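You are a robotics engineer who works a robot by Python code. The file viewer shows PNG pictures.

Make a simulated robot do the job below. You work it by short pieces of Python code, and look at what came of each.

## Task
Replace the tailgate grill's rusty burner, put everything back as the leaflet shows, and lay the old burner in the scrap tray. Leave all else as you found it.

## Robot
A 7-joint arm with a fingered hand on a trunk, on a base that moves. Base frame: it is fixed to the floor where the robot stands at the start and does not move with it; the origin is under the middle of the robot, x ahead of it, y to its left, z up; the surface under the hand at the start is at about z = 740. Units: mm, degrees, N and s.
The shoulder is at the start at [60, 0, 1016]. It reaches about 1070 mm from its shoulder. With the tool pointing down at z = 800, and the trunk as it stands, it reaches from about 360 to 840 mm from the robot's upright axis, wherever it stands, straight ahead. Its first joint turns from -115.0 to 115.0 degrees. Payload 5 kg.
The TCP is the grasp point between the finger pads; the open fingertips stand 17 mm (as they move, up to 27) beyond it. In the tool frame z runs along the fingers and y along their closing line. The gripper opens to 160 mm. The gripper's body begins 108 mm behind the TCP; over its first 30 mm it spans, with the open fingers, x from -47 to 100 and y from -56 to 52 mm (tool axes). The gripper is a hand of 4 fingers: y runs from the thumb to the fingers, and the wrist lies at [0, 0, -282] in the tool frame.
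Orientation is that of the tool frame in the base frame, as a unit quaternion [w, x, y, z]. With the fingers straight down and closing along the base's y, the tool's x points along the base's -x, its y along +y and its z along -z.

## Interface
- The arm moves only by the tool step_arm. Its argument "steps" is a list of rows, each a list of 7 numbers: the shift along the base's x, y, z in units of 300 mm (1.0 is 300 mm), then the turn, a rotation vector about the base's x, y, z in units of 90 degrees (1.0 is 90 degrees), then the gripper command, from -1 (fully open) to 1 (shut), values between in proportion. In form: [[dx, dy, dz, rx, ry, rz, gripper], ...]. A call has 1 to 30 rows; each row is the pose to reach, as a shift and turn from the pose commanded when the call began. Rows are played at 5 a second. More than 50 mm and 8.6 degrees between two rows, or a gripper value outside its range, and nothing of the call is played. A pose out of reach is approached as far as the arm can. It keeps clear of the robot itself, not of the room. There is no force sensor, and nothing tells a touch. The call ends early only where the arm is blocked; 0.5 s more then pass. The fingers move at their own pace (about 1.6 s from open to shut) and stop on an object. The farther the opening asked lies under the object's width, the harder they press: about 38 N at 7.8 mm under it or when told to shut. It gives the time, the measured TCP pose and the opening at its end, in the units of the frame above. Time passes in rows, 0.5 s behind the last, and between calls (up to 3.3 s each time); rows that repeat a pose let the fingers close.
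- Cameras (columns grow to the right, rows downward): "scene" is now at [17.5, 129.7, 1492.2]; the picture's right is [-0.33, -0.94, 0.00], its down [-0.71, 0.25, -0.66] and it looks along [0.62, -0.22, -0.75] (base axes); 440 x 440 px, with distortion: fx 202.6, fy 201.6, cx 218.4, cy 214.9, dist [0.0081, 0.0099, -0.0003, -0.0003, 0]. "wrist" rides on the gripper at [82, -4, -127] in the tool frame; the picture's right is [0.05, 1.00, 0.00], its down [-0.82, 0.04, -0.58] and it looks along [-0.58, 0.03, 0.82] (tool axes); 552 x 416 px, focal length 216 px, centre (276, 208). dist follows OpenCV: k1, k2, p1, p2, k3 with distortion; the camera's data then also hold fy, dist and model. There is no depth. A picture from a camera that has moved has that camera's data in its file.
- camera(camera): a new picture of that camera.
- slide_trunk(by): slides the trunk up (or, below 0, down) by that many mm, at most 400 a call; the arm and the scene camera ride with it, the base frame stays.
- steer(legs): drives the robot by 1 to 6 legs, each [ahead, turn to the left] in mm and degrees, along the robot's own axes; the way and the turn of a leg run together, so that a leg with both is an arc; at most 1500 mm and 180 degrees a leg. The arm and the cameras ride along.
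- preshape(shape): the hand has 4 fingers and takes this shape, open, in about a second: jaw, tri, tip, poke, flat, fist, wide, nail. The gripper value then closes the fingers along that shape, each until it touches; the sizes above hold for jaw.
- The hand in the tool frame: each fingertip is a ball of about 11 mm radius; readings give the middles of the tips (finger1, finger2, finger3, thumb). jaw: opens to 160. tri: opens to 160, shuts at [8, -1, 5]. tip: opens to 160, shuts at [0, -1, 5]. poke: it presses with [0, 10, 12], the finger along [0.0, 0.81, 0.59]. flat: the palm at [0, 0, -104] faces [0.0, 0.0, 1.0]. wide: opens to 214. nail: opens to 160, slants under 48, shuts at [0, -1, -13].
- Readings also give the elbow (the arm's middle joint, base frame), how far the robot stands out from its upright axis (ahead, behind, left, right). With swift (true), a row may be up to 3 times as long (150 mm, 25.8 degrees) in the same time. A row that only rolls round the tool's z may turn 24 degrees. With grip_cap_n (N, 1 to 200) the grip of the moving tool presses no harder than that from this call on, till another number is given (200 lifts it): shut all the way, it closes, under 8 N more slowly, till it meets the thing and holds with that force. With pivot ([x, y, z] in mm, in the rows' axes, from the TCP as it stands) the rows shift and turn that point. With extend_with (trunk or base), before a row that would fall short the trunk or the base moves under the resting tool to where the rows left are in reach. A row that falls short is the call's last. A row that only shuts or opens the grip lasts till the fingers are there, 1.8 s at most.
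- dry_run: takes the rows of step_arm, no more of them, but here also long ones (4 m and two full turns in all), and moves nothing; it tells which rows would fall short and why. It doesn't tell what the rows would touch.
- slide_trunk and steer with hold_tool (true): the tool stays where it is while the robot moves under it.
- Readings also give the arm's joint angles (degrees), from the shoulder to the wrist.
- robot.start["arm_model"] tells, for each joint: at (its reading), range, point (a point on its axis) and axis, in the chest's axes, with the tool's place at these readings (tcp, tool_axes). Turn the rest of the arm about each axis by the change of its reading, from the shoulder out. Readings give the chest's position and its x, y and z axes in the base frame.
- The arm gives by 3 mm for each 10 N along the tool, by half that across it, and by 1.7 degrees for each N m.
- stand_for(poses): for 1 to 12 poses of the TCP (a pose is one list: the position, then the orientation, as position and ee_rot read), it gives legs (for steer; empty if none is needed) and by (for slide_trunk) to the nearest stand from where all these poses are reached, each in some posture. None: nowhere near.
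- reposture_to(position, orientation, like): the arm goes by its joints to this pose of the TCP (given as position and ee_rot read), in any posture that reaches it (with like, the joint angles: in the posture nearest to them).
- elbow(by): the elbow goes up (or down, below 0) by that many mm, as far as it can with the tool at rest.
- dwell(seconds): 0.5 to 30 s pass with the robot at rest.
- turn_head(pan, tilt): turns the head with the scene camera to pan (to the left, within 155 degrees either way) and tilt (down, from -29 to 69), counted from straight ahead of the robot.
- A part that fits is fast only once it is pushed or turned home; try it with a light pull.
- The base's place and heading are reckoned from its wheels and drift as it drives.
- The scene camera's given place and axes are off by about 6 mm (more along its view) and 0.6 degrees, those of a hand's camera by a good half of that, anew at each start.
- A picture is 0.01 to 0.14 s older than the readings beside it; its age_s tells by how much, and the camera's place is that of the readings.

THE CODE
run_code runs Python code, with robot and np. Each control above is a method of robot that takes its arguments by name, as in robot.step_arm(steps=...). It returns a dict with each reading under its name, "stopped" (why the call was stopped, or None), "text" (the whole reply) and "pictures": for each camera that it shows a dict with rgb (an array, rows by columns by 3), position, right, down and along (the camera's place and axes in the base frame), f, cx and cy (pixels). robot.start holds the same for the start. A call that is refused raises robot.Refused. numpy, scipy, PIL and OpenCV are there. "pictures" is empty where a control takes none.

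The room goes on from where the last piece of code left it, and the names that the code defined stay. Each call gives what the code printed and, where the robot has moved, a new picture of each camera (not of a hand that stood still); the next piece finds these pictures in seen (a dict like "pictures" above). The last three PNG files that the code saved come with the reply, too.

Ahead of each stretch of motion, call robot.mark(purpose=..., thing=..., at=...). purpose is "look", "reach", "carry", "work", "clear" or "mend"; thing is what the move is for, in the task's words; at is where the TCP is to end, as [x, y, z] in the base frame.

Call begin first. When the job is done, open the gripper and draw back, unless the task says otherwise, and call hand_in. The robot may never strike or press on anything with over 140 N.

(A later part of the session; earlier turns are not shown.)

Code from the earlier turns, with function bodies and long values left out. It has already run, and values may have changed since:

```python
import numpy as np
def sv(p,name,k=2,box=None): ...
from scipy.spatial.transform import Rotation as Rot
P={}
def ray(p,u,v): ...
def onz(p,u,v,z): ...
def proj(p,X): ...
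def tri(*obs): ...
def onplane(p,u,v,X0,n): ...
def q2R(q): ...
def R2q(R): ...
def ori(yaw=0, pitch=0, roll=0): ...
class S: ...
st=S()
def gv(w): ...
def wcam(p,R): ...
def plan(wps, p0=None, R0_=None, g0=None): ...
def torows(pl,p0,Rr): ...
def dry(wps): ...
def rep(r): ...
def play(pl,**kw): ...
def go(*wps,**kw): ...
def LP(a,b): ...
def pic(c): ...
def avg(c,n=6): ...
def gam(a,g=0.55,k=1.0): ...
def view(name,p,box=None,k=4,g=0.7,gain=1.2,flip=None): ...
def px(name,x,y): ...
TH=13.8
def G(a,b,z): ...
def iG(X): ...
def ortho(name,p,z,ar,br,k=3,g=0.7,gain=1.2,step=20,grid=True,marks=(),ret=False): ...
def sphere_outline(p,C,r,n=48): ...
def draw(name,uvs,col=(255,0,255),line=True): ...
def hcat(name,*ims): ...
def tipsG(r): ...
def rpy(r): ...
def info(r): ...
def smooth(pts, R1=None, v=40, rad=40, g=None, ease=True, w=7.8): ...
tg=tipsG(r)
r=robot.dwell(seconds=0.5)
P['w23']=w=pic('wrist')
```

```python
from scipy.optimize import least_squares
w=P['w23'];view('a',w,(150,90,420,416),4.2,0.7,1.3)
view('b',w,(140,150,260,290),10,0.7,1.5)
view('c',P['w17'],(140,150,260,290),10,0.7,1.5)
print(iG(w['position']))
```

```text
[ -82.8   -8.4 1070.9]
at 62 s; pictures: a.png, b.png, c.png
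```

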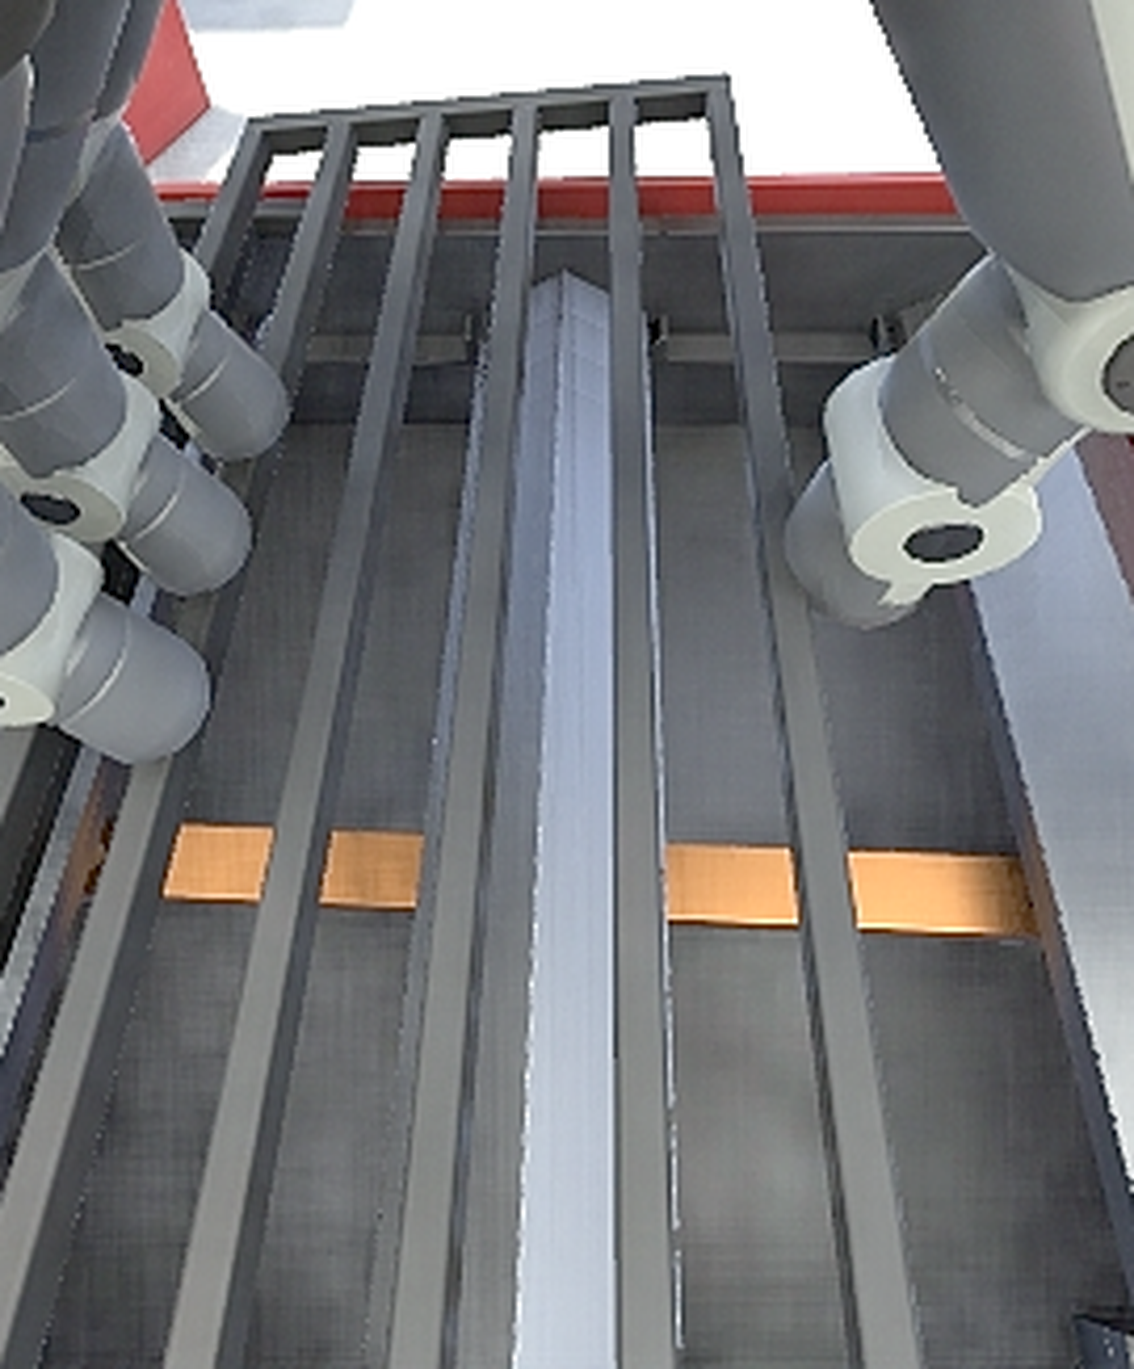

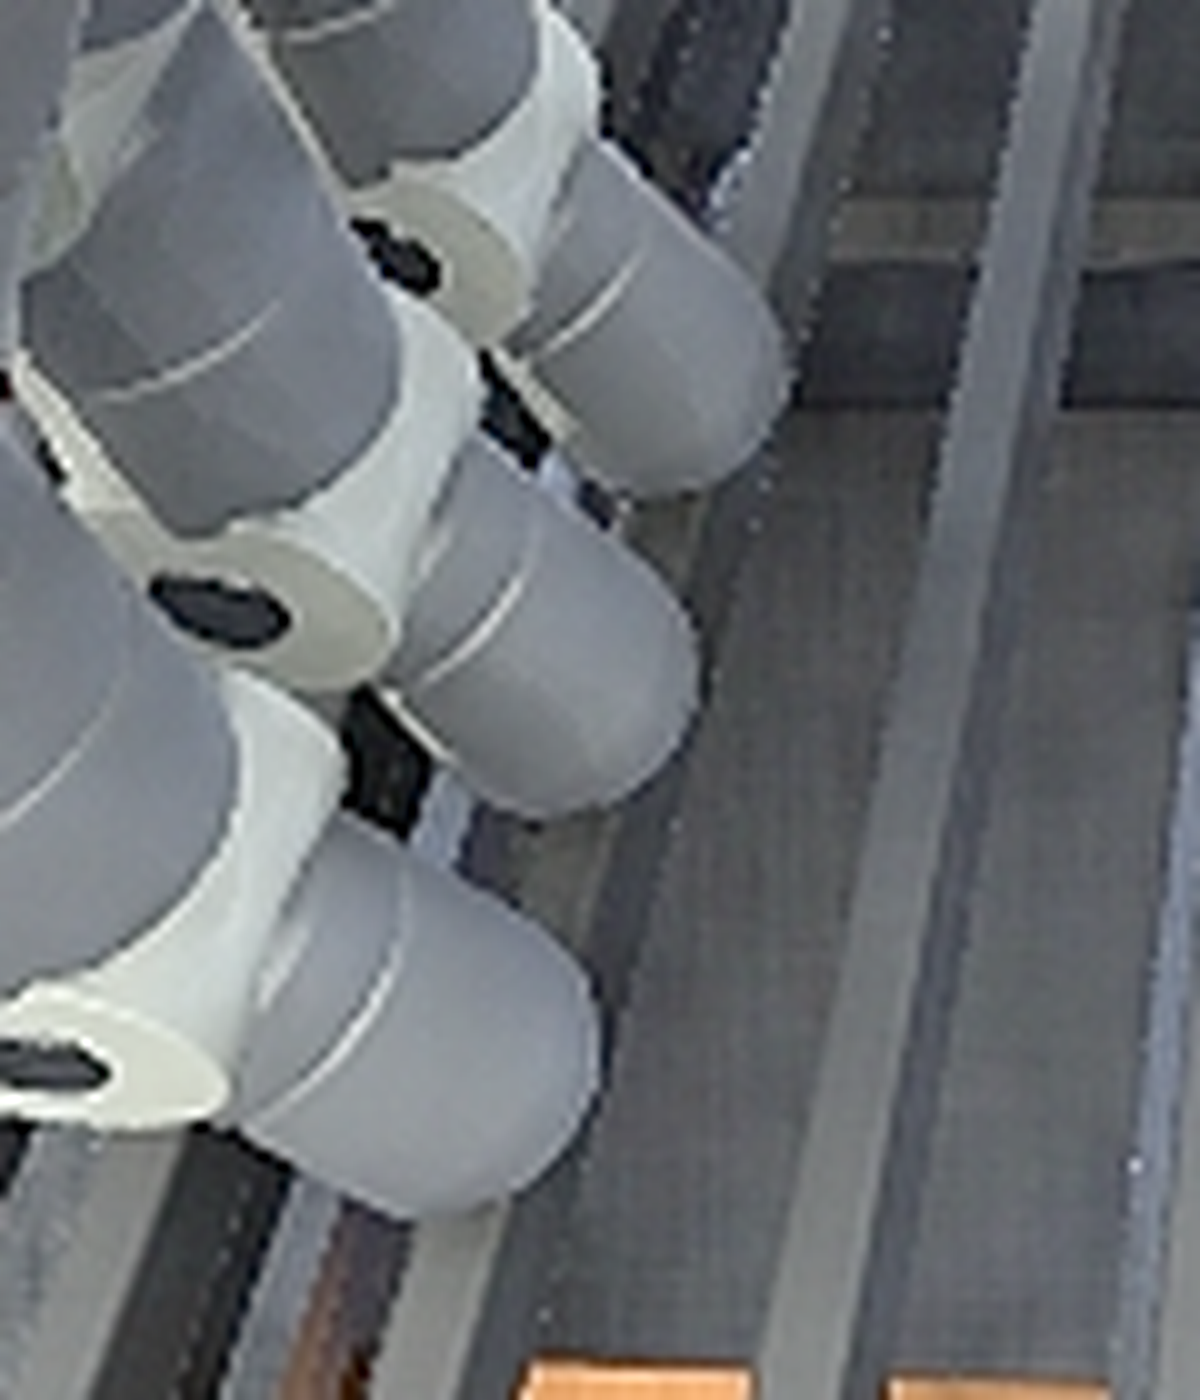

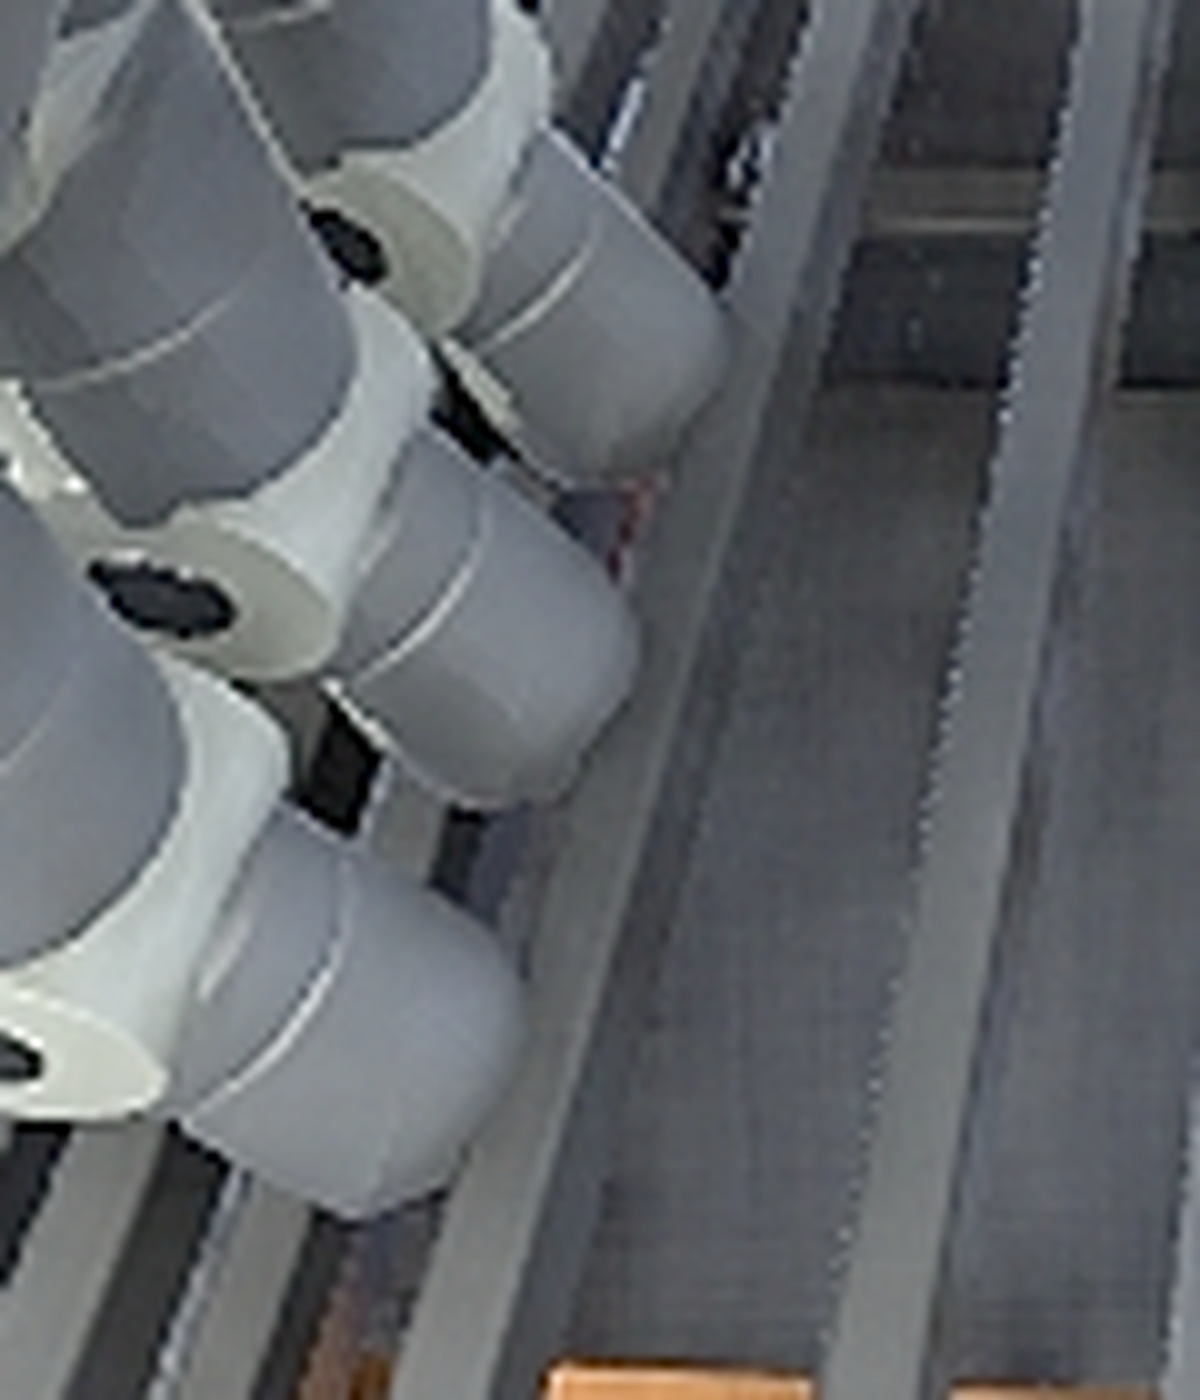

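```python
def gpose(x):  # x=(a,b,z,rx,ry,rz deg) in G axes -> function local->base
    Rl=Rot.from_euler('z',TH,degrees=True)*Rot.from_rotvec(np.radians(x[3:6]));c=G(*x[:3])
    return lambda q:c+Rl.apply(np.array(q,float))
def linedist(p,u,v,A,B):
    ab=proj(p,[A,B]);d=ab[1]-ab[0];d/=np.linalg.norm(d);return float(d[0]*(v-ab[0,1])-d[1]*(u-ab[0,0]))
bs=[-64.5,-38.7,-12.9,12.9,38.7,64.5]
obs=[(0,893,1365),(1,645,1365),(2,418,1365),(3,191,1365),(4,20,1230),(0,820,830),(1,637,830),(2,468,830),(3,299,830),(4,143,830),(0,718,95),(1,623,100),(2,525,108),(3,431,117),(4,339,126),(5,257,132)]
def res(x):
    f=gpose(x);o=[]
    for i,X,Y in obs:
        p,u,v=px('a',X,Y);o.append(linedist(p,u,v,f([-60,bs[i],0]),f([150,bs[i],0])))
    for X,Y in [(246,119),(730,75),(480,97)]:
        p,u,v=px('a',X,Y);o.append(linedist(p,u,v,f([154,-60,0]),f([154,60,0])))
    return o
sol=least_squares(res,[0,25,932,-6,0,0]);print(sol.x.round(2),np.round(sol.fun,1))
f=gpose(sol.x);print([iG(f([0,b,0])).round(1).tolist() for b in(-67.5,41.7,67.5)])
wr=P['w17'];view('b',wr,(150,90,420,416),4.2,0.7,1.3)
```

```text
[ -1.2  23.3 931.4  -4.2   0.3   0.1] [ 0.2 -0.9  0.3 -0.9 -0.5  0.2 -0.   1.2  0.5  1.1 -0.4  0.4 -0.2 -0.5 -0.8  0.4 -0.  -0.1  0.1]
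[[-1.0, -44.1, 936.4], [-1.3, 64.9, 928.4], [-1.3, 90.6, 926.5]]
at 62 s; pictures: b.png
```

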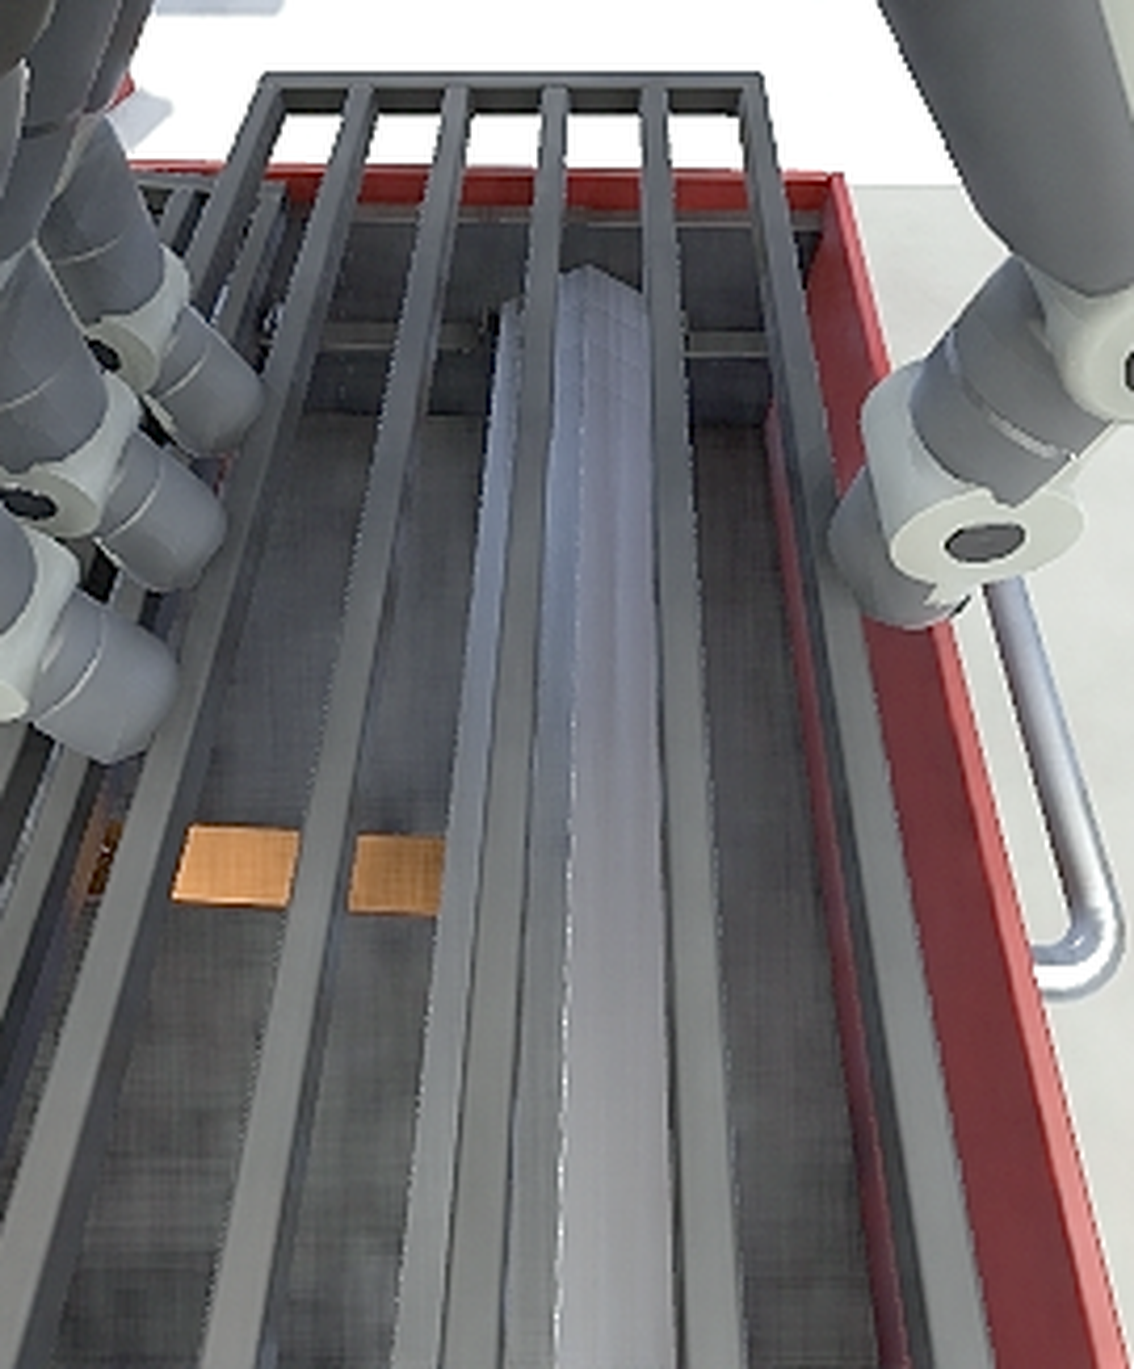

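```python
robot.mark(purpose='mend',thing='middle grate',at=G(0,-51,907).tolist())
r=go(dict(p=G(0,-14,938),R=ori(TH,0,4.5),n=2),dict(p=G(0,-44,927),R=ori(TH,0,6.8),n=3),dict(p=G(0,-51,918),R=ori(TH,0,7.2),n=2),dict(p=G(0,-51,906.5),n=3));info(r)
P['w24']=w=avg('wrist',2)
view('a',w,None,2.6)
ortho('b',w,896,(-100,170),(-150,120),k=4)
```

```text
t 64.0 pos [ 596.1 -150.3  907.2] err [0.9 0.2 0.7] rot err [ 0.1 -0.1  0.1] w 94.7 stopped None q [28.0, 27.5, 12.4, 91.9, -20.9, 76.4, -142.6]
tcp [  1.  -51.  907.2] rot [ 7.3 -0.1  0.1] w 94.7 tips [[-29.6, 8.2, 908.3], [1.0, 8.2, 908.0], [30.5, 8.6, 907.4], [0.6, -108.2, 896.2]]
at 64 s; pictures: scene, wrist, a.png, b.png
```

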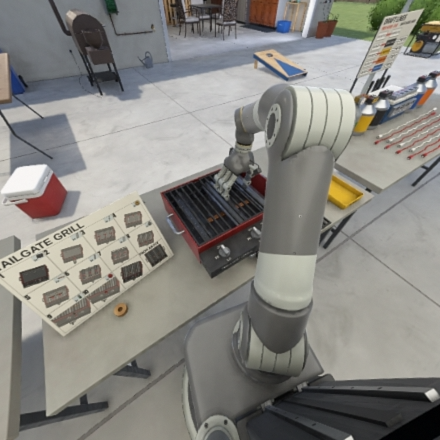

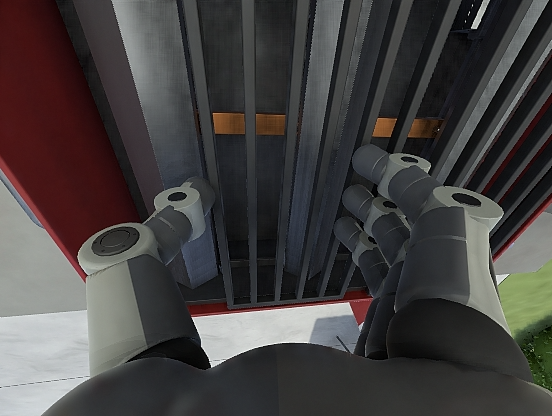

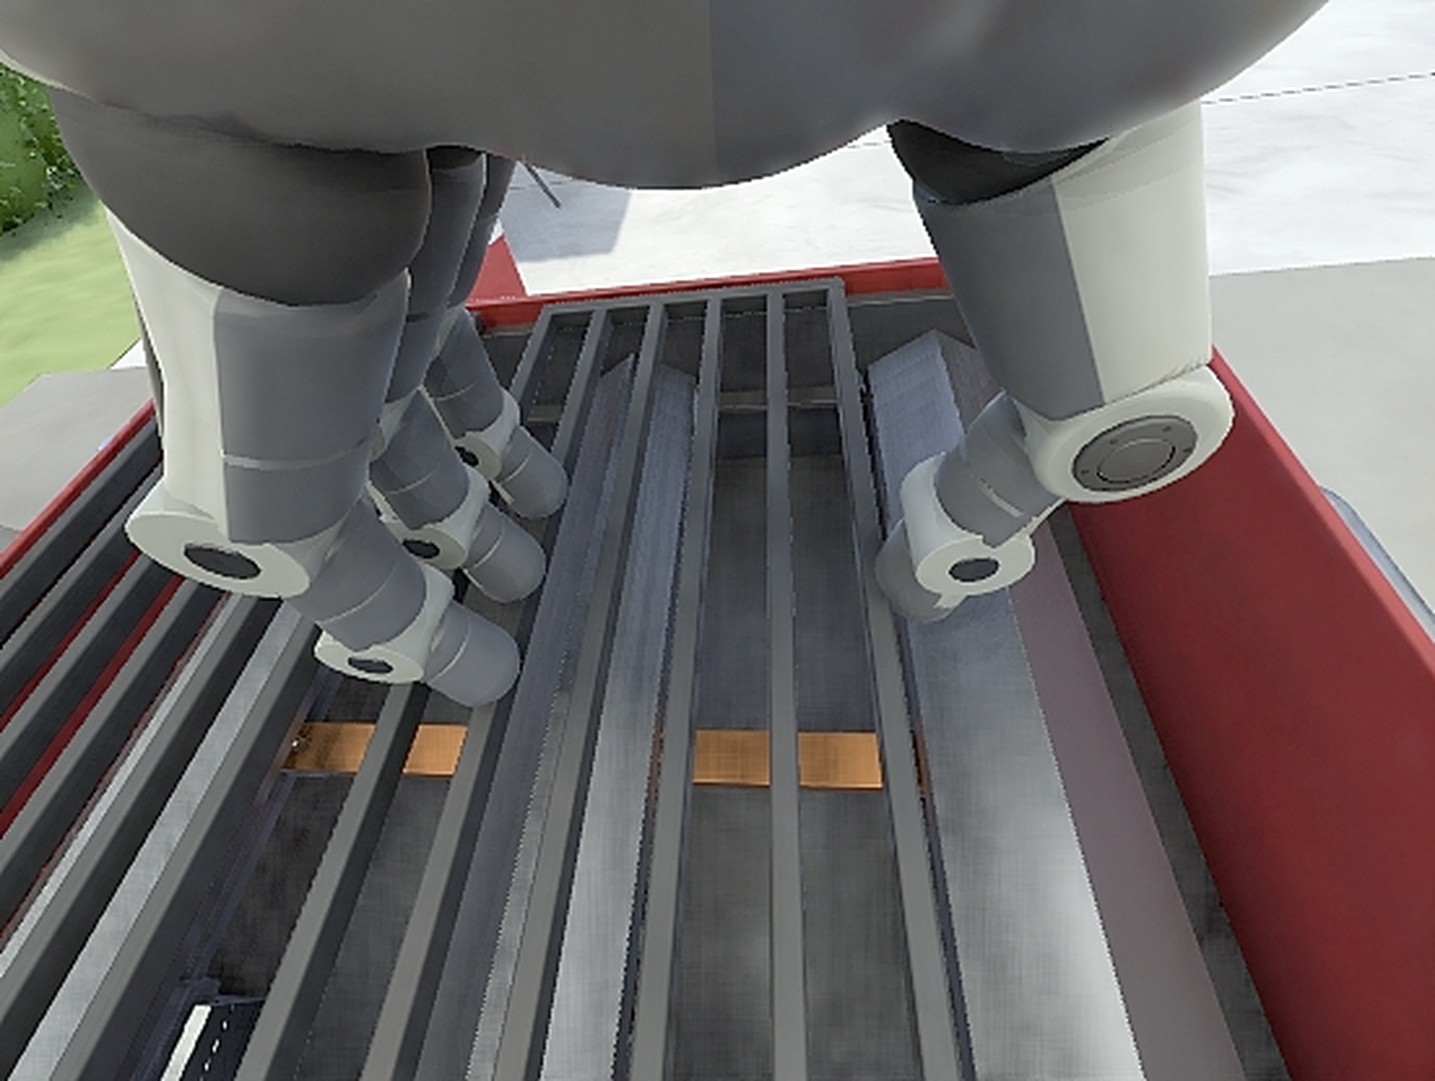

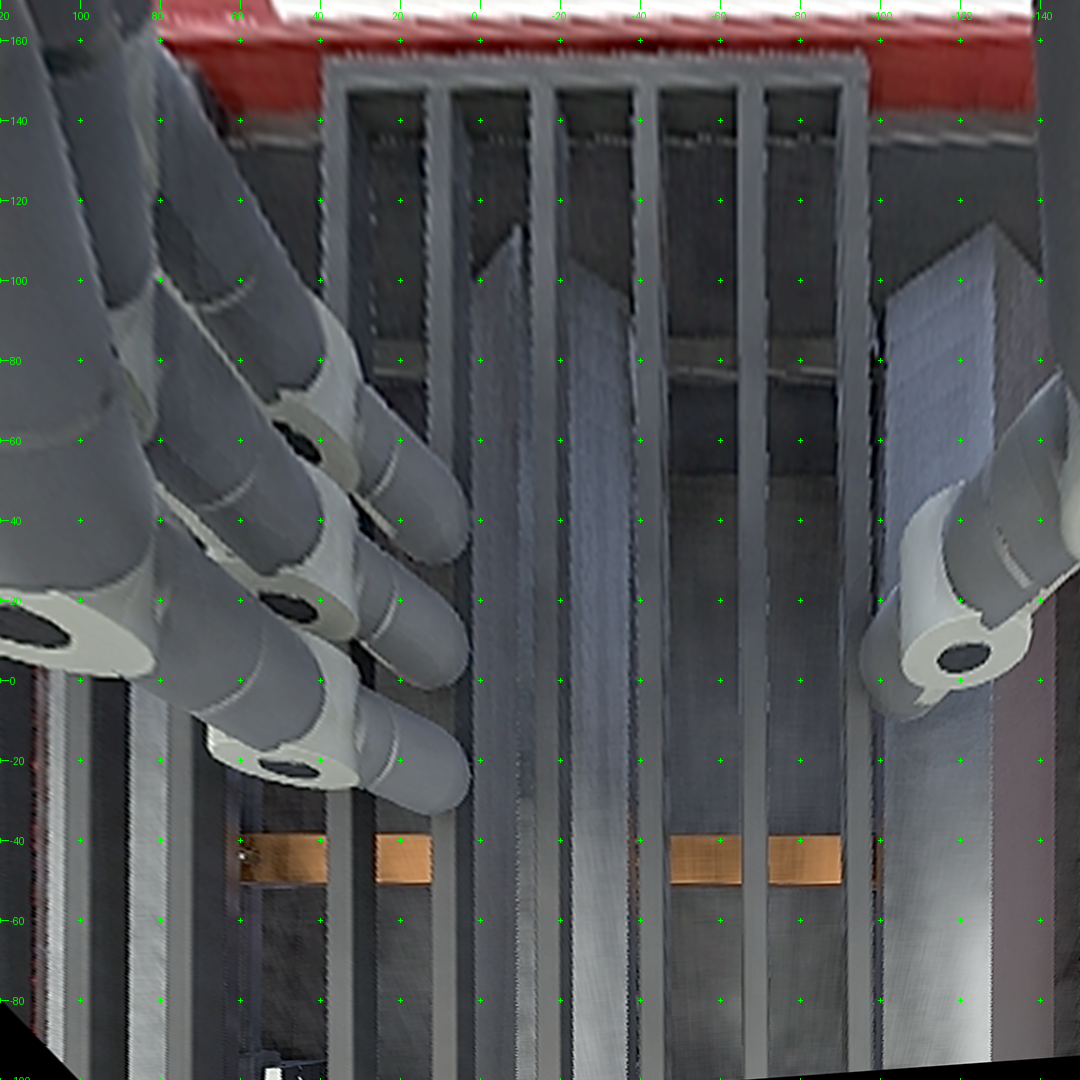

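```python
r=go(dict(g=gv(106),gnow=True,n=2),dict(p=G(0,-50,918),R=ori(TH,0,5),g=gv(143.5),gnow=True,n=2),dict(p=G(0,-30,920),R=ori(TH,0,1.5),n=4),dict(p=G(0,-30,912),R=ori(TH,0,0.8),n=2));info(r)
tg=tipsG(r)
if tg[:3,1].min()>49 and tg[3,1]<-110:
    r=go(dict(p=G(0,-30,899.5),n=2));info(r)
    r=go(dict(g=1.0),dict(n=1));info(r)
    robot.mark(purpose='carry',thing='middle grate',at=G(-135,-331,765).tolist())
    r=go(dict(p=G(0,-30,912),v=5),dict(p=G(0,-36,935),v=12));info(r)
P['w25']=w=avg('wrist',2)
view('a',w,None,2.6)
```

```text
t 67.0 pos [ 590.8 -130.1  910.8] err [ 0.6  0.  -1.2] rot err [0.1 0.3 0.1] w 142.6 stopped None q [23.4, 23.6, 11.7, 96.8, -24.2, 71.4, -134.0]
tcp [  0.6 -30.1 910.8] rot [1.  0.2 0.1] w 142.6 tips [[-29.0, 51.4, 906.5], [0.1, 52.4, 906.4], [30.2, 52.5, 905.7], [0.4, -113.9, 904.6]]
t 67.8 pos [ 589.9 -129.9  899.2] err [-0.3  0.2 -0.3] rot err [0.1 0.3 0.1] w 142.6 stopped None q [23.4, 24.4, 11.7, 97.6, -23.8, 69.5, -133.3]
tcp [ -0.2 -29.7 899.2] rot [1.  0.2 0.1] w 142.6 tips [[-29.8, 51.8, 894.9], [-0.7, 52.8, 894.8], [29.3, 52.9, 894.1], [-0.5, -113.5, 893.0]]
t 69.0 pos [ 589.8 -129.4  899.6] err [-0.4  0.7  0.1] rot err [-0.   0.2  0.1] w 132.1 stopped None q [23.3, 24.3, 11.6, 97.7, -23.9, 69.3, -133.1]
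tcp [ -0.2 -29.2 899.6] rot [0.8 0.2 0.1] w 132.1 tips [[-30.6, 47.8, 895.2], [-0.4, 47.1, 894.6], [29.4, 47.5, 894.4], [-0.5, -107.1, 893.5]]
t 70.5 pos [ 591.8 -134.8  935.8] err [0.2 1.2 0.8] rot err [ 0.2  0.3 -0. ] w 131.6 stopped None q [23.9, 22.5, 11.7, 94.5, -25.2, 75.5, -136.3]
tcp [  0.5 -34.9 935.8] rot [ 1.1  0.2 -0. ] w 131.6 tips [[-29.8, 42.2, 931.6], [0.2, 41.5, 930.9], [30.2, 41.8, 930.9], [0.0, -112.8, 929.4]]
at 70 s; pictures: scene, wrist, a.png
```

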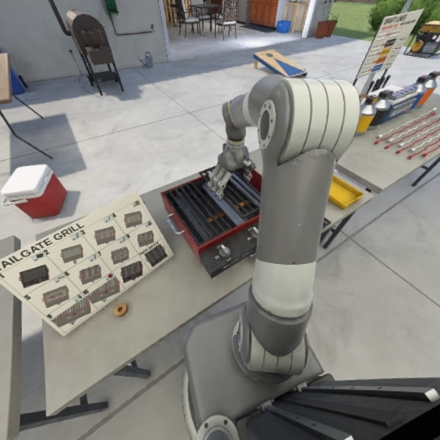

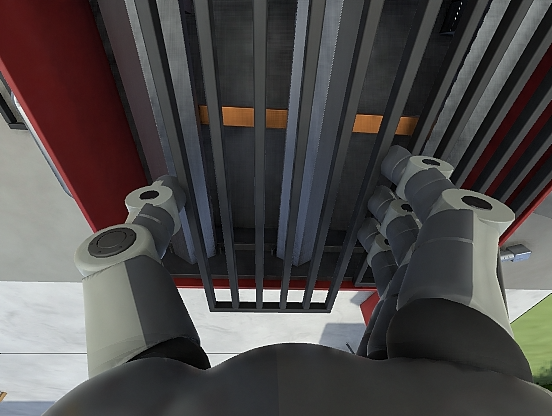

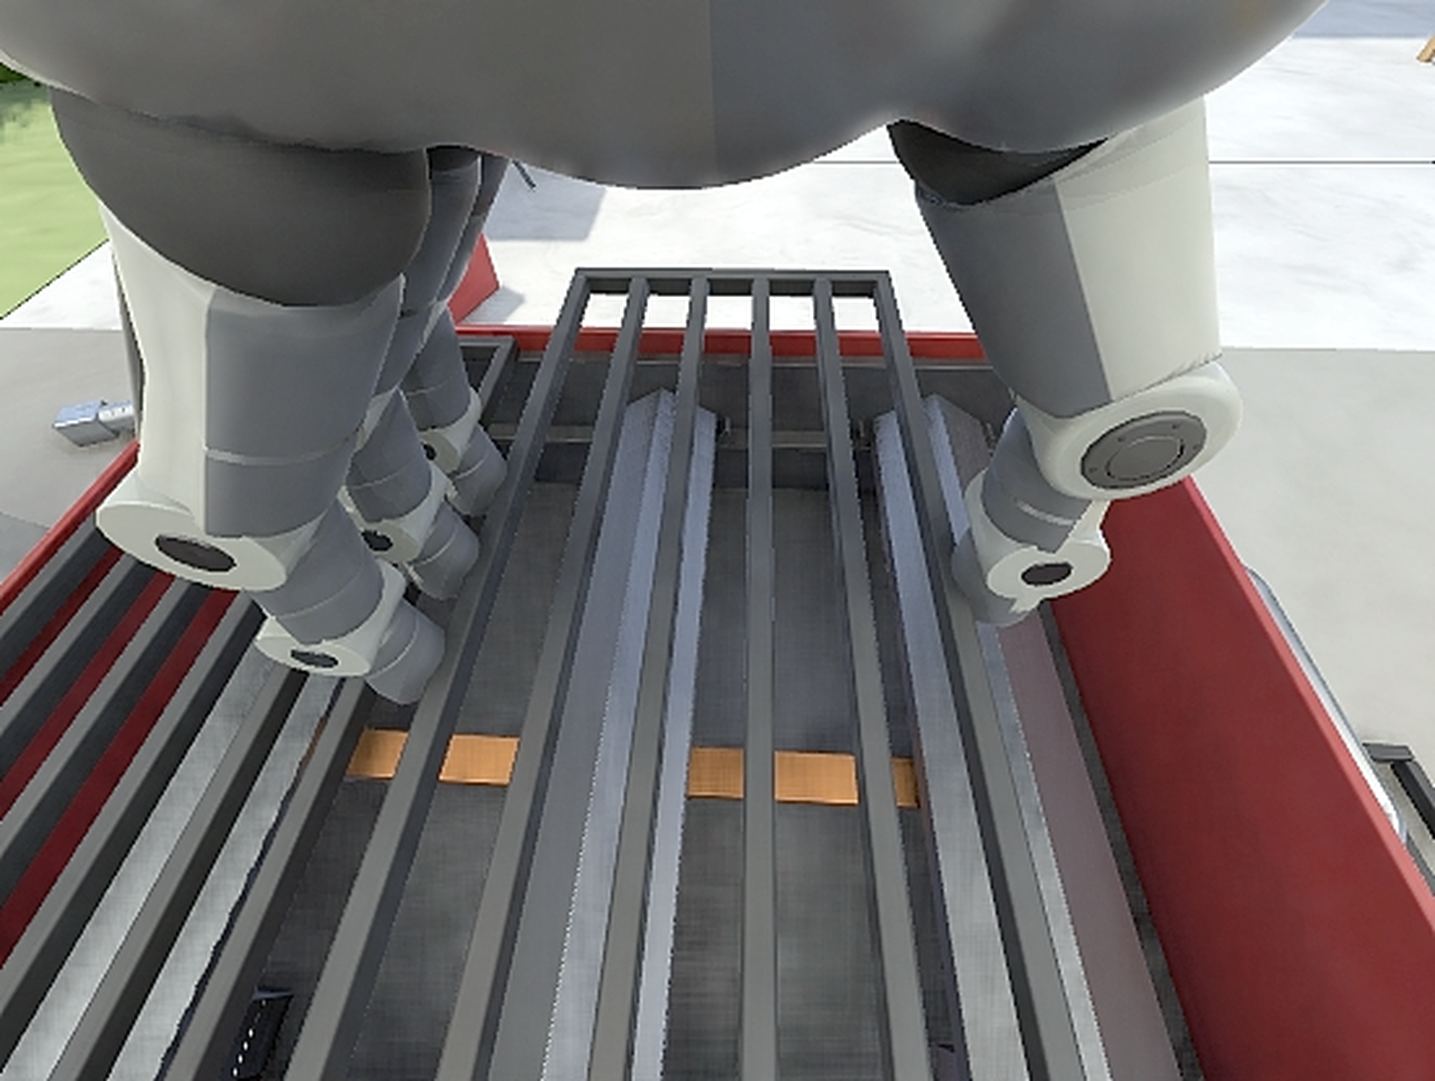

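```python
r=play(smooth([G(-10,-200,950),G(-135,-332,935),G(-135,-332,775)],v=36)+[(G(-135,-332,z),st.R,1.0) for z in(769,764.5,761)]);info(r)
P['w26']=w=avg('wrist',2)
ortho('a',w,760,(-250,60),(-480,-220),k=3.5)
```

```text
t 74.6 pos [ 530.5 -456.3  762.4] err [-0.6 -0.7  1.4] rot err [-0.2 -0.  -0.2] w 131.5 stopped None q [48.3, 48.8, 6.6, 77.2, -23.3, 64.3, -161.5]
tcp [-135.7 -332.5  762.4] rot [ 0.6  0.  -0.2] w 131.5 tips [[-165.7, -256.6, 756.5], [-135.7, -256.2, 756.9], [-105.4, -257.1, 756.2], [-136.5, -410.5, 756.6]]
at 75 s; pictures: scene, wrist, a.png
```

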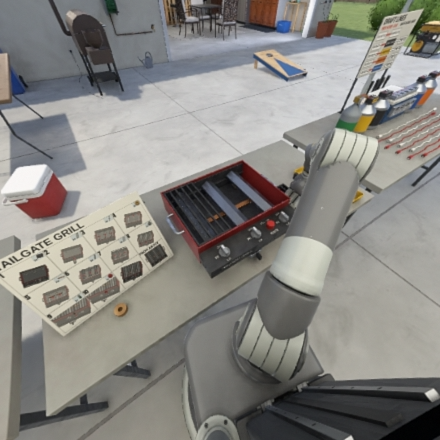

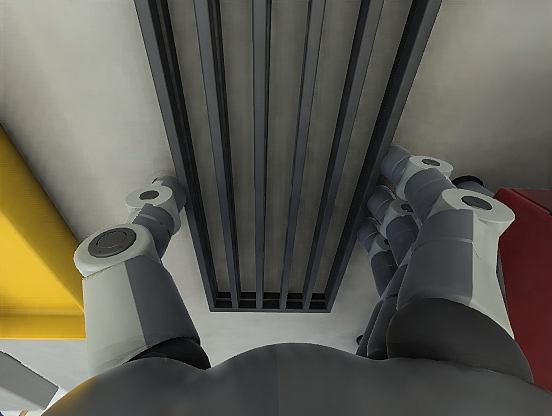

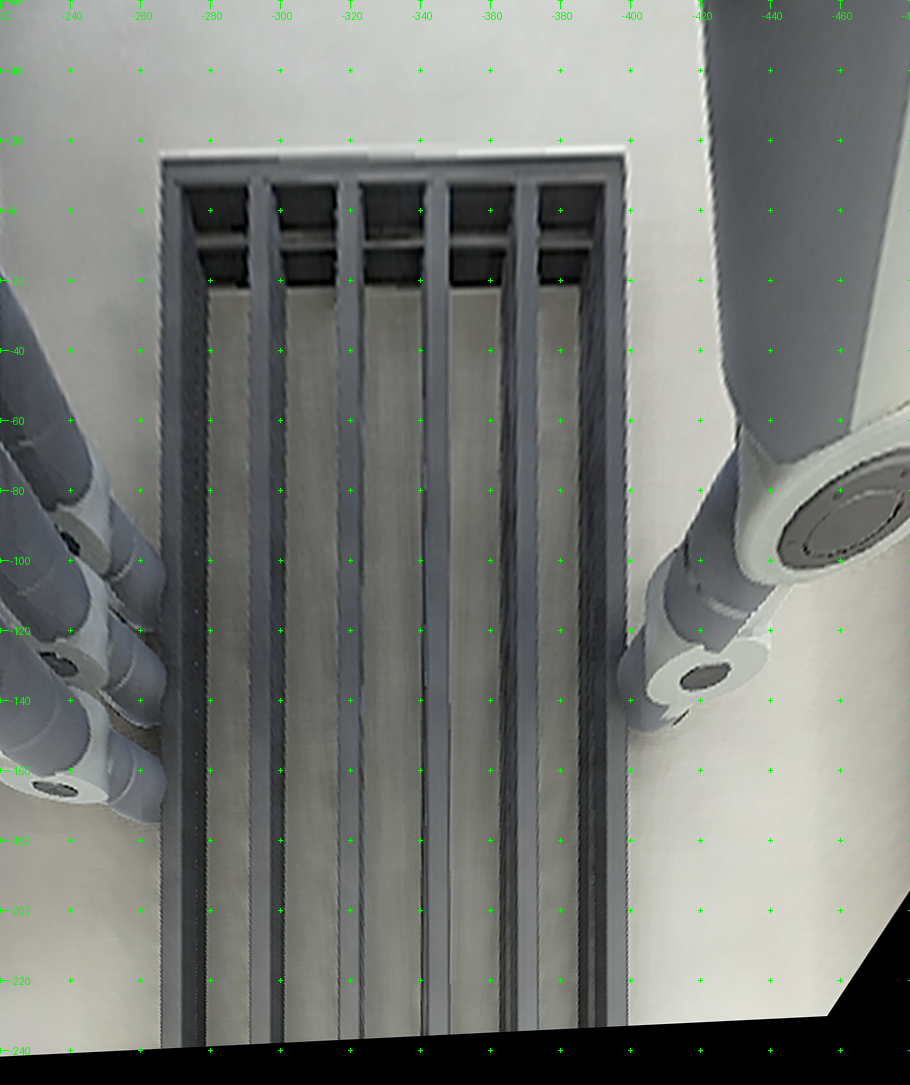

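```python
robot.mark(purpose='clear',thing='middle grate',at=G(-135,-332,800).tolist())
r=go(dict(p=G(-135,-332,762),g=gv(144),gnow=True,n=2))
robot.mark(purpose='reach',thing='left grate',at=G(0,110,905).tolist())
r=play(smooth([G(-135,-333,950),G(0,-40,955),G(0,110,922)],R1=ori(TH,0,0.5),v=44,rad=60));info(r)
P['w27']=w=avg('wrist',2);print(iG(w['position']))
view('a',w,None,2.6)
ortho('b',w,896,(-100,170),(-20,240),k=4)
```

```text
t 76.1 pos [ 529.6 -454.7  762.2] err [-1.5  0.9  0.2] rot err [-0.1  0.  -0. ] w 144.1 stopped None q [48.4, 48.7, 6.7, 77.4, -23.3, 64.3, -161.7]
t 79.9 pos [556.7   7.  923.5] err [-0.1  1.2  1.5] rot err [ 0.1  0.1 -0.1] w 144.1 stopped None q [15.3, 16.4, 18.2, 105.9, -24.3, 69.1, -117.6]
tcp [  0.2 111.2 923.5] rot [ 0.6  0.  -0.1] w 144.1 tips [[-30.0, 193.9, 918.7], [0.2, 192.3, 917.7], [30.7, 192.9, 918.1], [0.0, 26.1, 917.6]]
[ -79.8  103.4 1049.9]
at 80 s; pictures: scene, wrist, a.png, b.png
```

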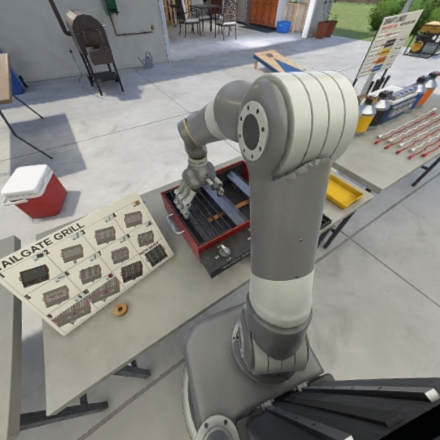

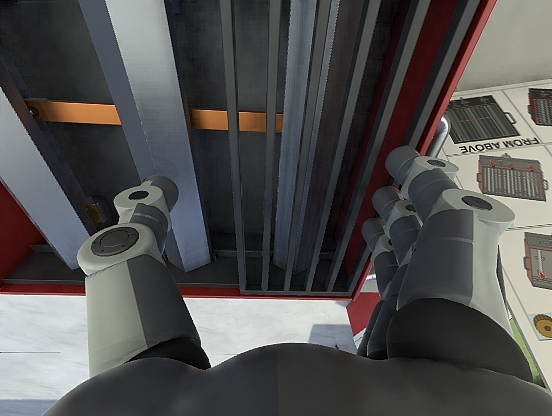

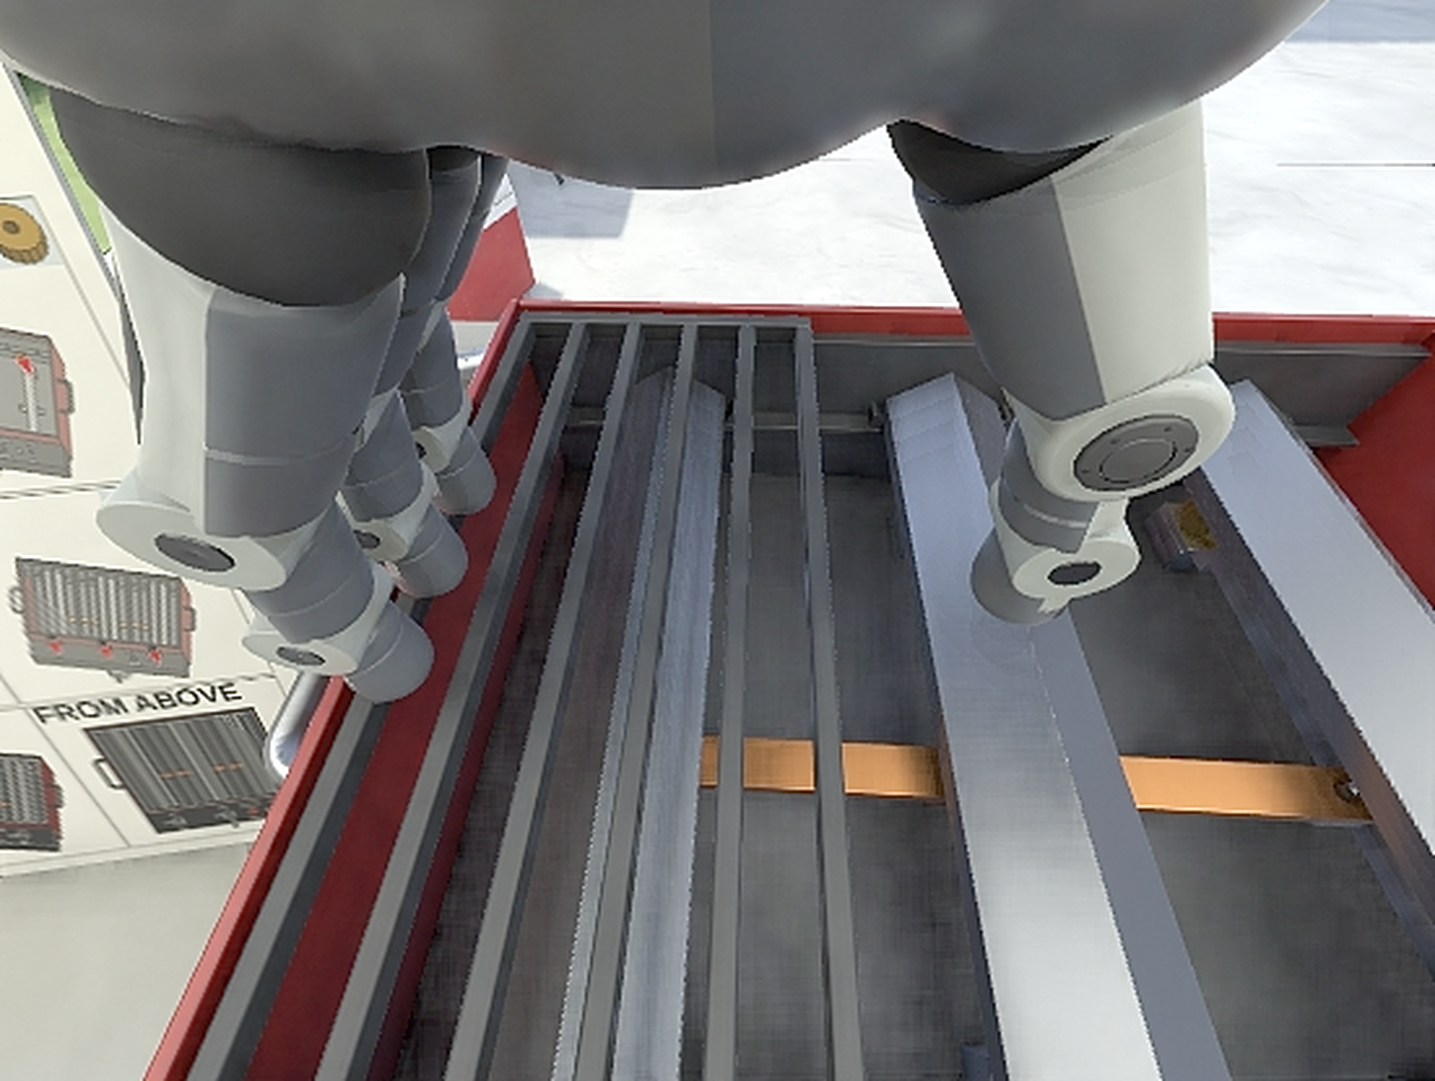

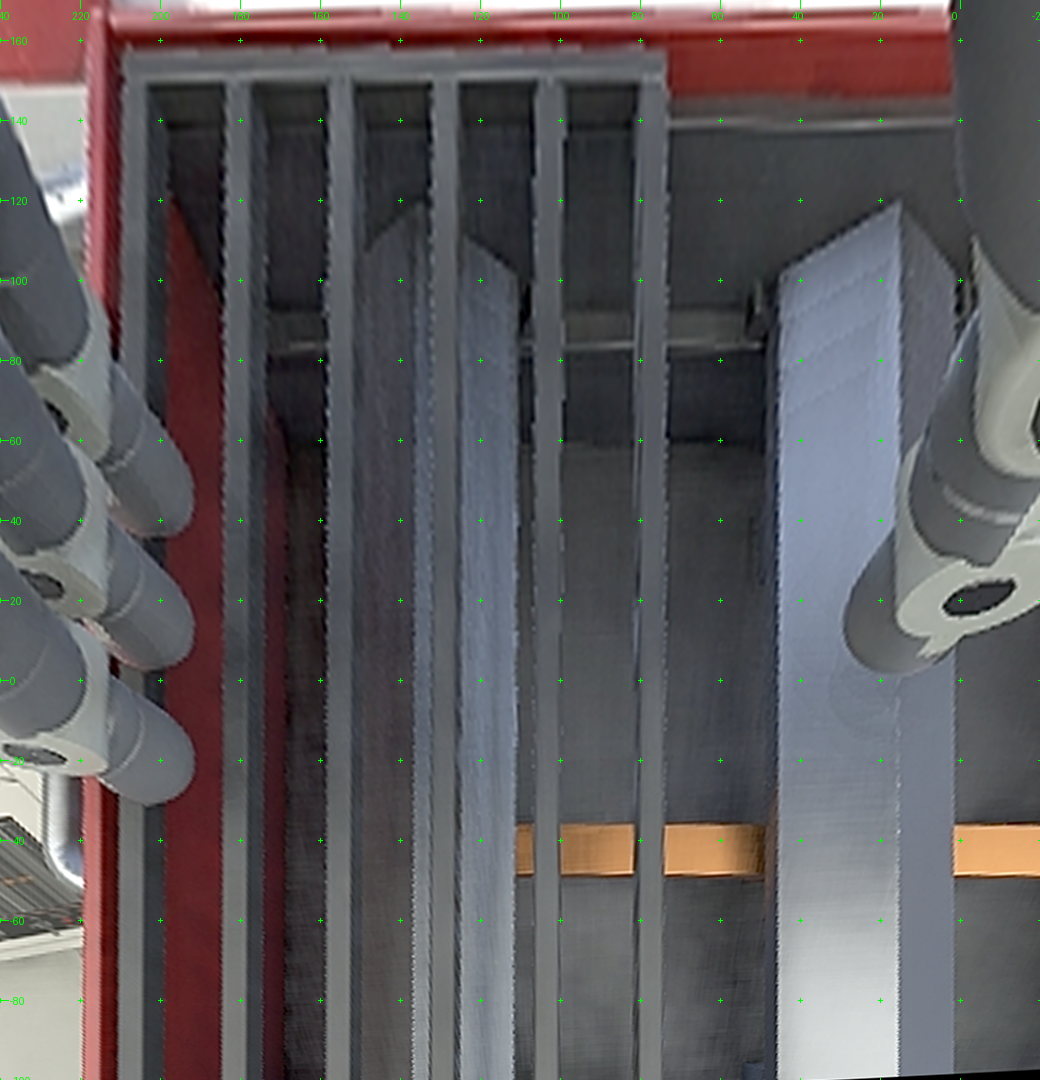

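```python
r=go(dict(p=G(0,112,911),n=1),dict(p=G(0,112,901),R=ori(TH,0,0),n=2))
robot.mark(purpose='work',thing='left grate',at=G(0,77,905).tolist())
r=go(dict(p=G(0,76,901),v=10));info(r)
robot.mark(purpose='reach',thing='left grate',at=G(0,109,900).tolist())
r=go(dict(p=G(0,77.5,919),R=ori(TH,0,0.5),n=2),dict(p=G(0,109,919),n=2));info(r)
P['w28']=w=avg('wrist',2);print(iG(w['position']))
ortho('b',w,896,(-100,170),(-20,240),k=4)
```

```text
t 80.9 pos [557.7   7.8 903.3] err [1.4 0.  2.3] rot err [ 0.6  0.1 -0.2] w 144.1 stopped None q [14.9, 17.9, 18.1, 107.3, -23.8, 65.7, -115.8]
t 82.1 pos [564.1 -22.9 901.1] err [-0.8  4.3  0.1] rot err [ 0.7  0.2 -0.1] w 145.8 stopped None q [17.5, 19.0, 17.1, 105.8, -23.8, 66.1, -119.7]
tcp [  0.3  80.4 901.1] rot [ 0.7  0.  -0.1] w 145.8 tips [[-30.1, 163.6, 895.9], [1.0, 163.1, 894.8], [30.5, 162.9, 896.2], [0.1, -4.7, 895.1]]
t 83.5 pos [555.9   3.9 919.8] err [-1.1 -1.   0.8] rot err [-0.1 -0.1 -0.1] w 143.9 stopped None q [15.2, 16.6, 18.2, 106.3, -24.4, 68.2, -117.1]
tcp [ -1.3 108.3 919.8] rot [ 0.3 -0.  -0.1] w 143.9 tips [[-31.1, 190.1, 913.9], [-0.4, 190.3, 914.5], [28.9, 190.9, 914.4], [-1.5, 23.3, 914.3]]
[ -81.   102.5 1045.6]
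at 83 s; pictures: scene, wrist, b.png
```

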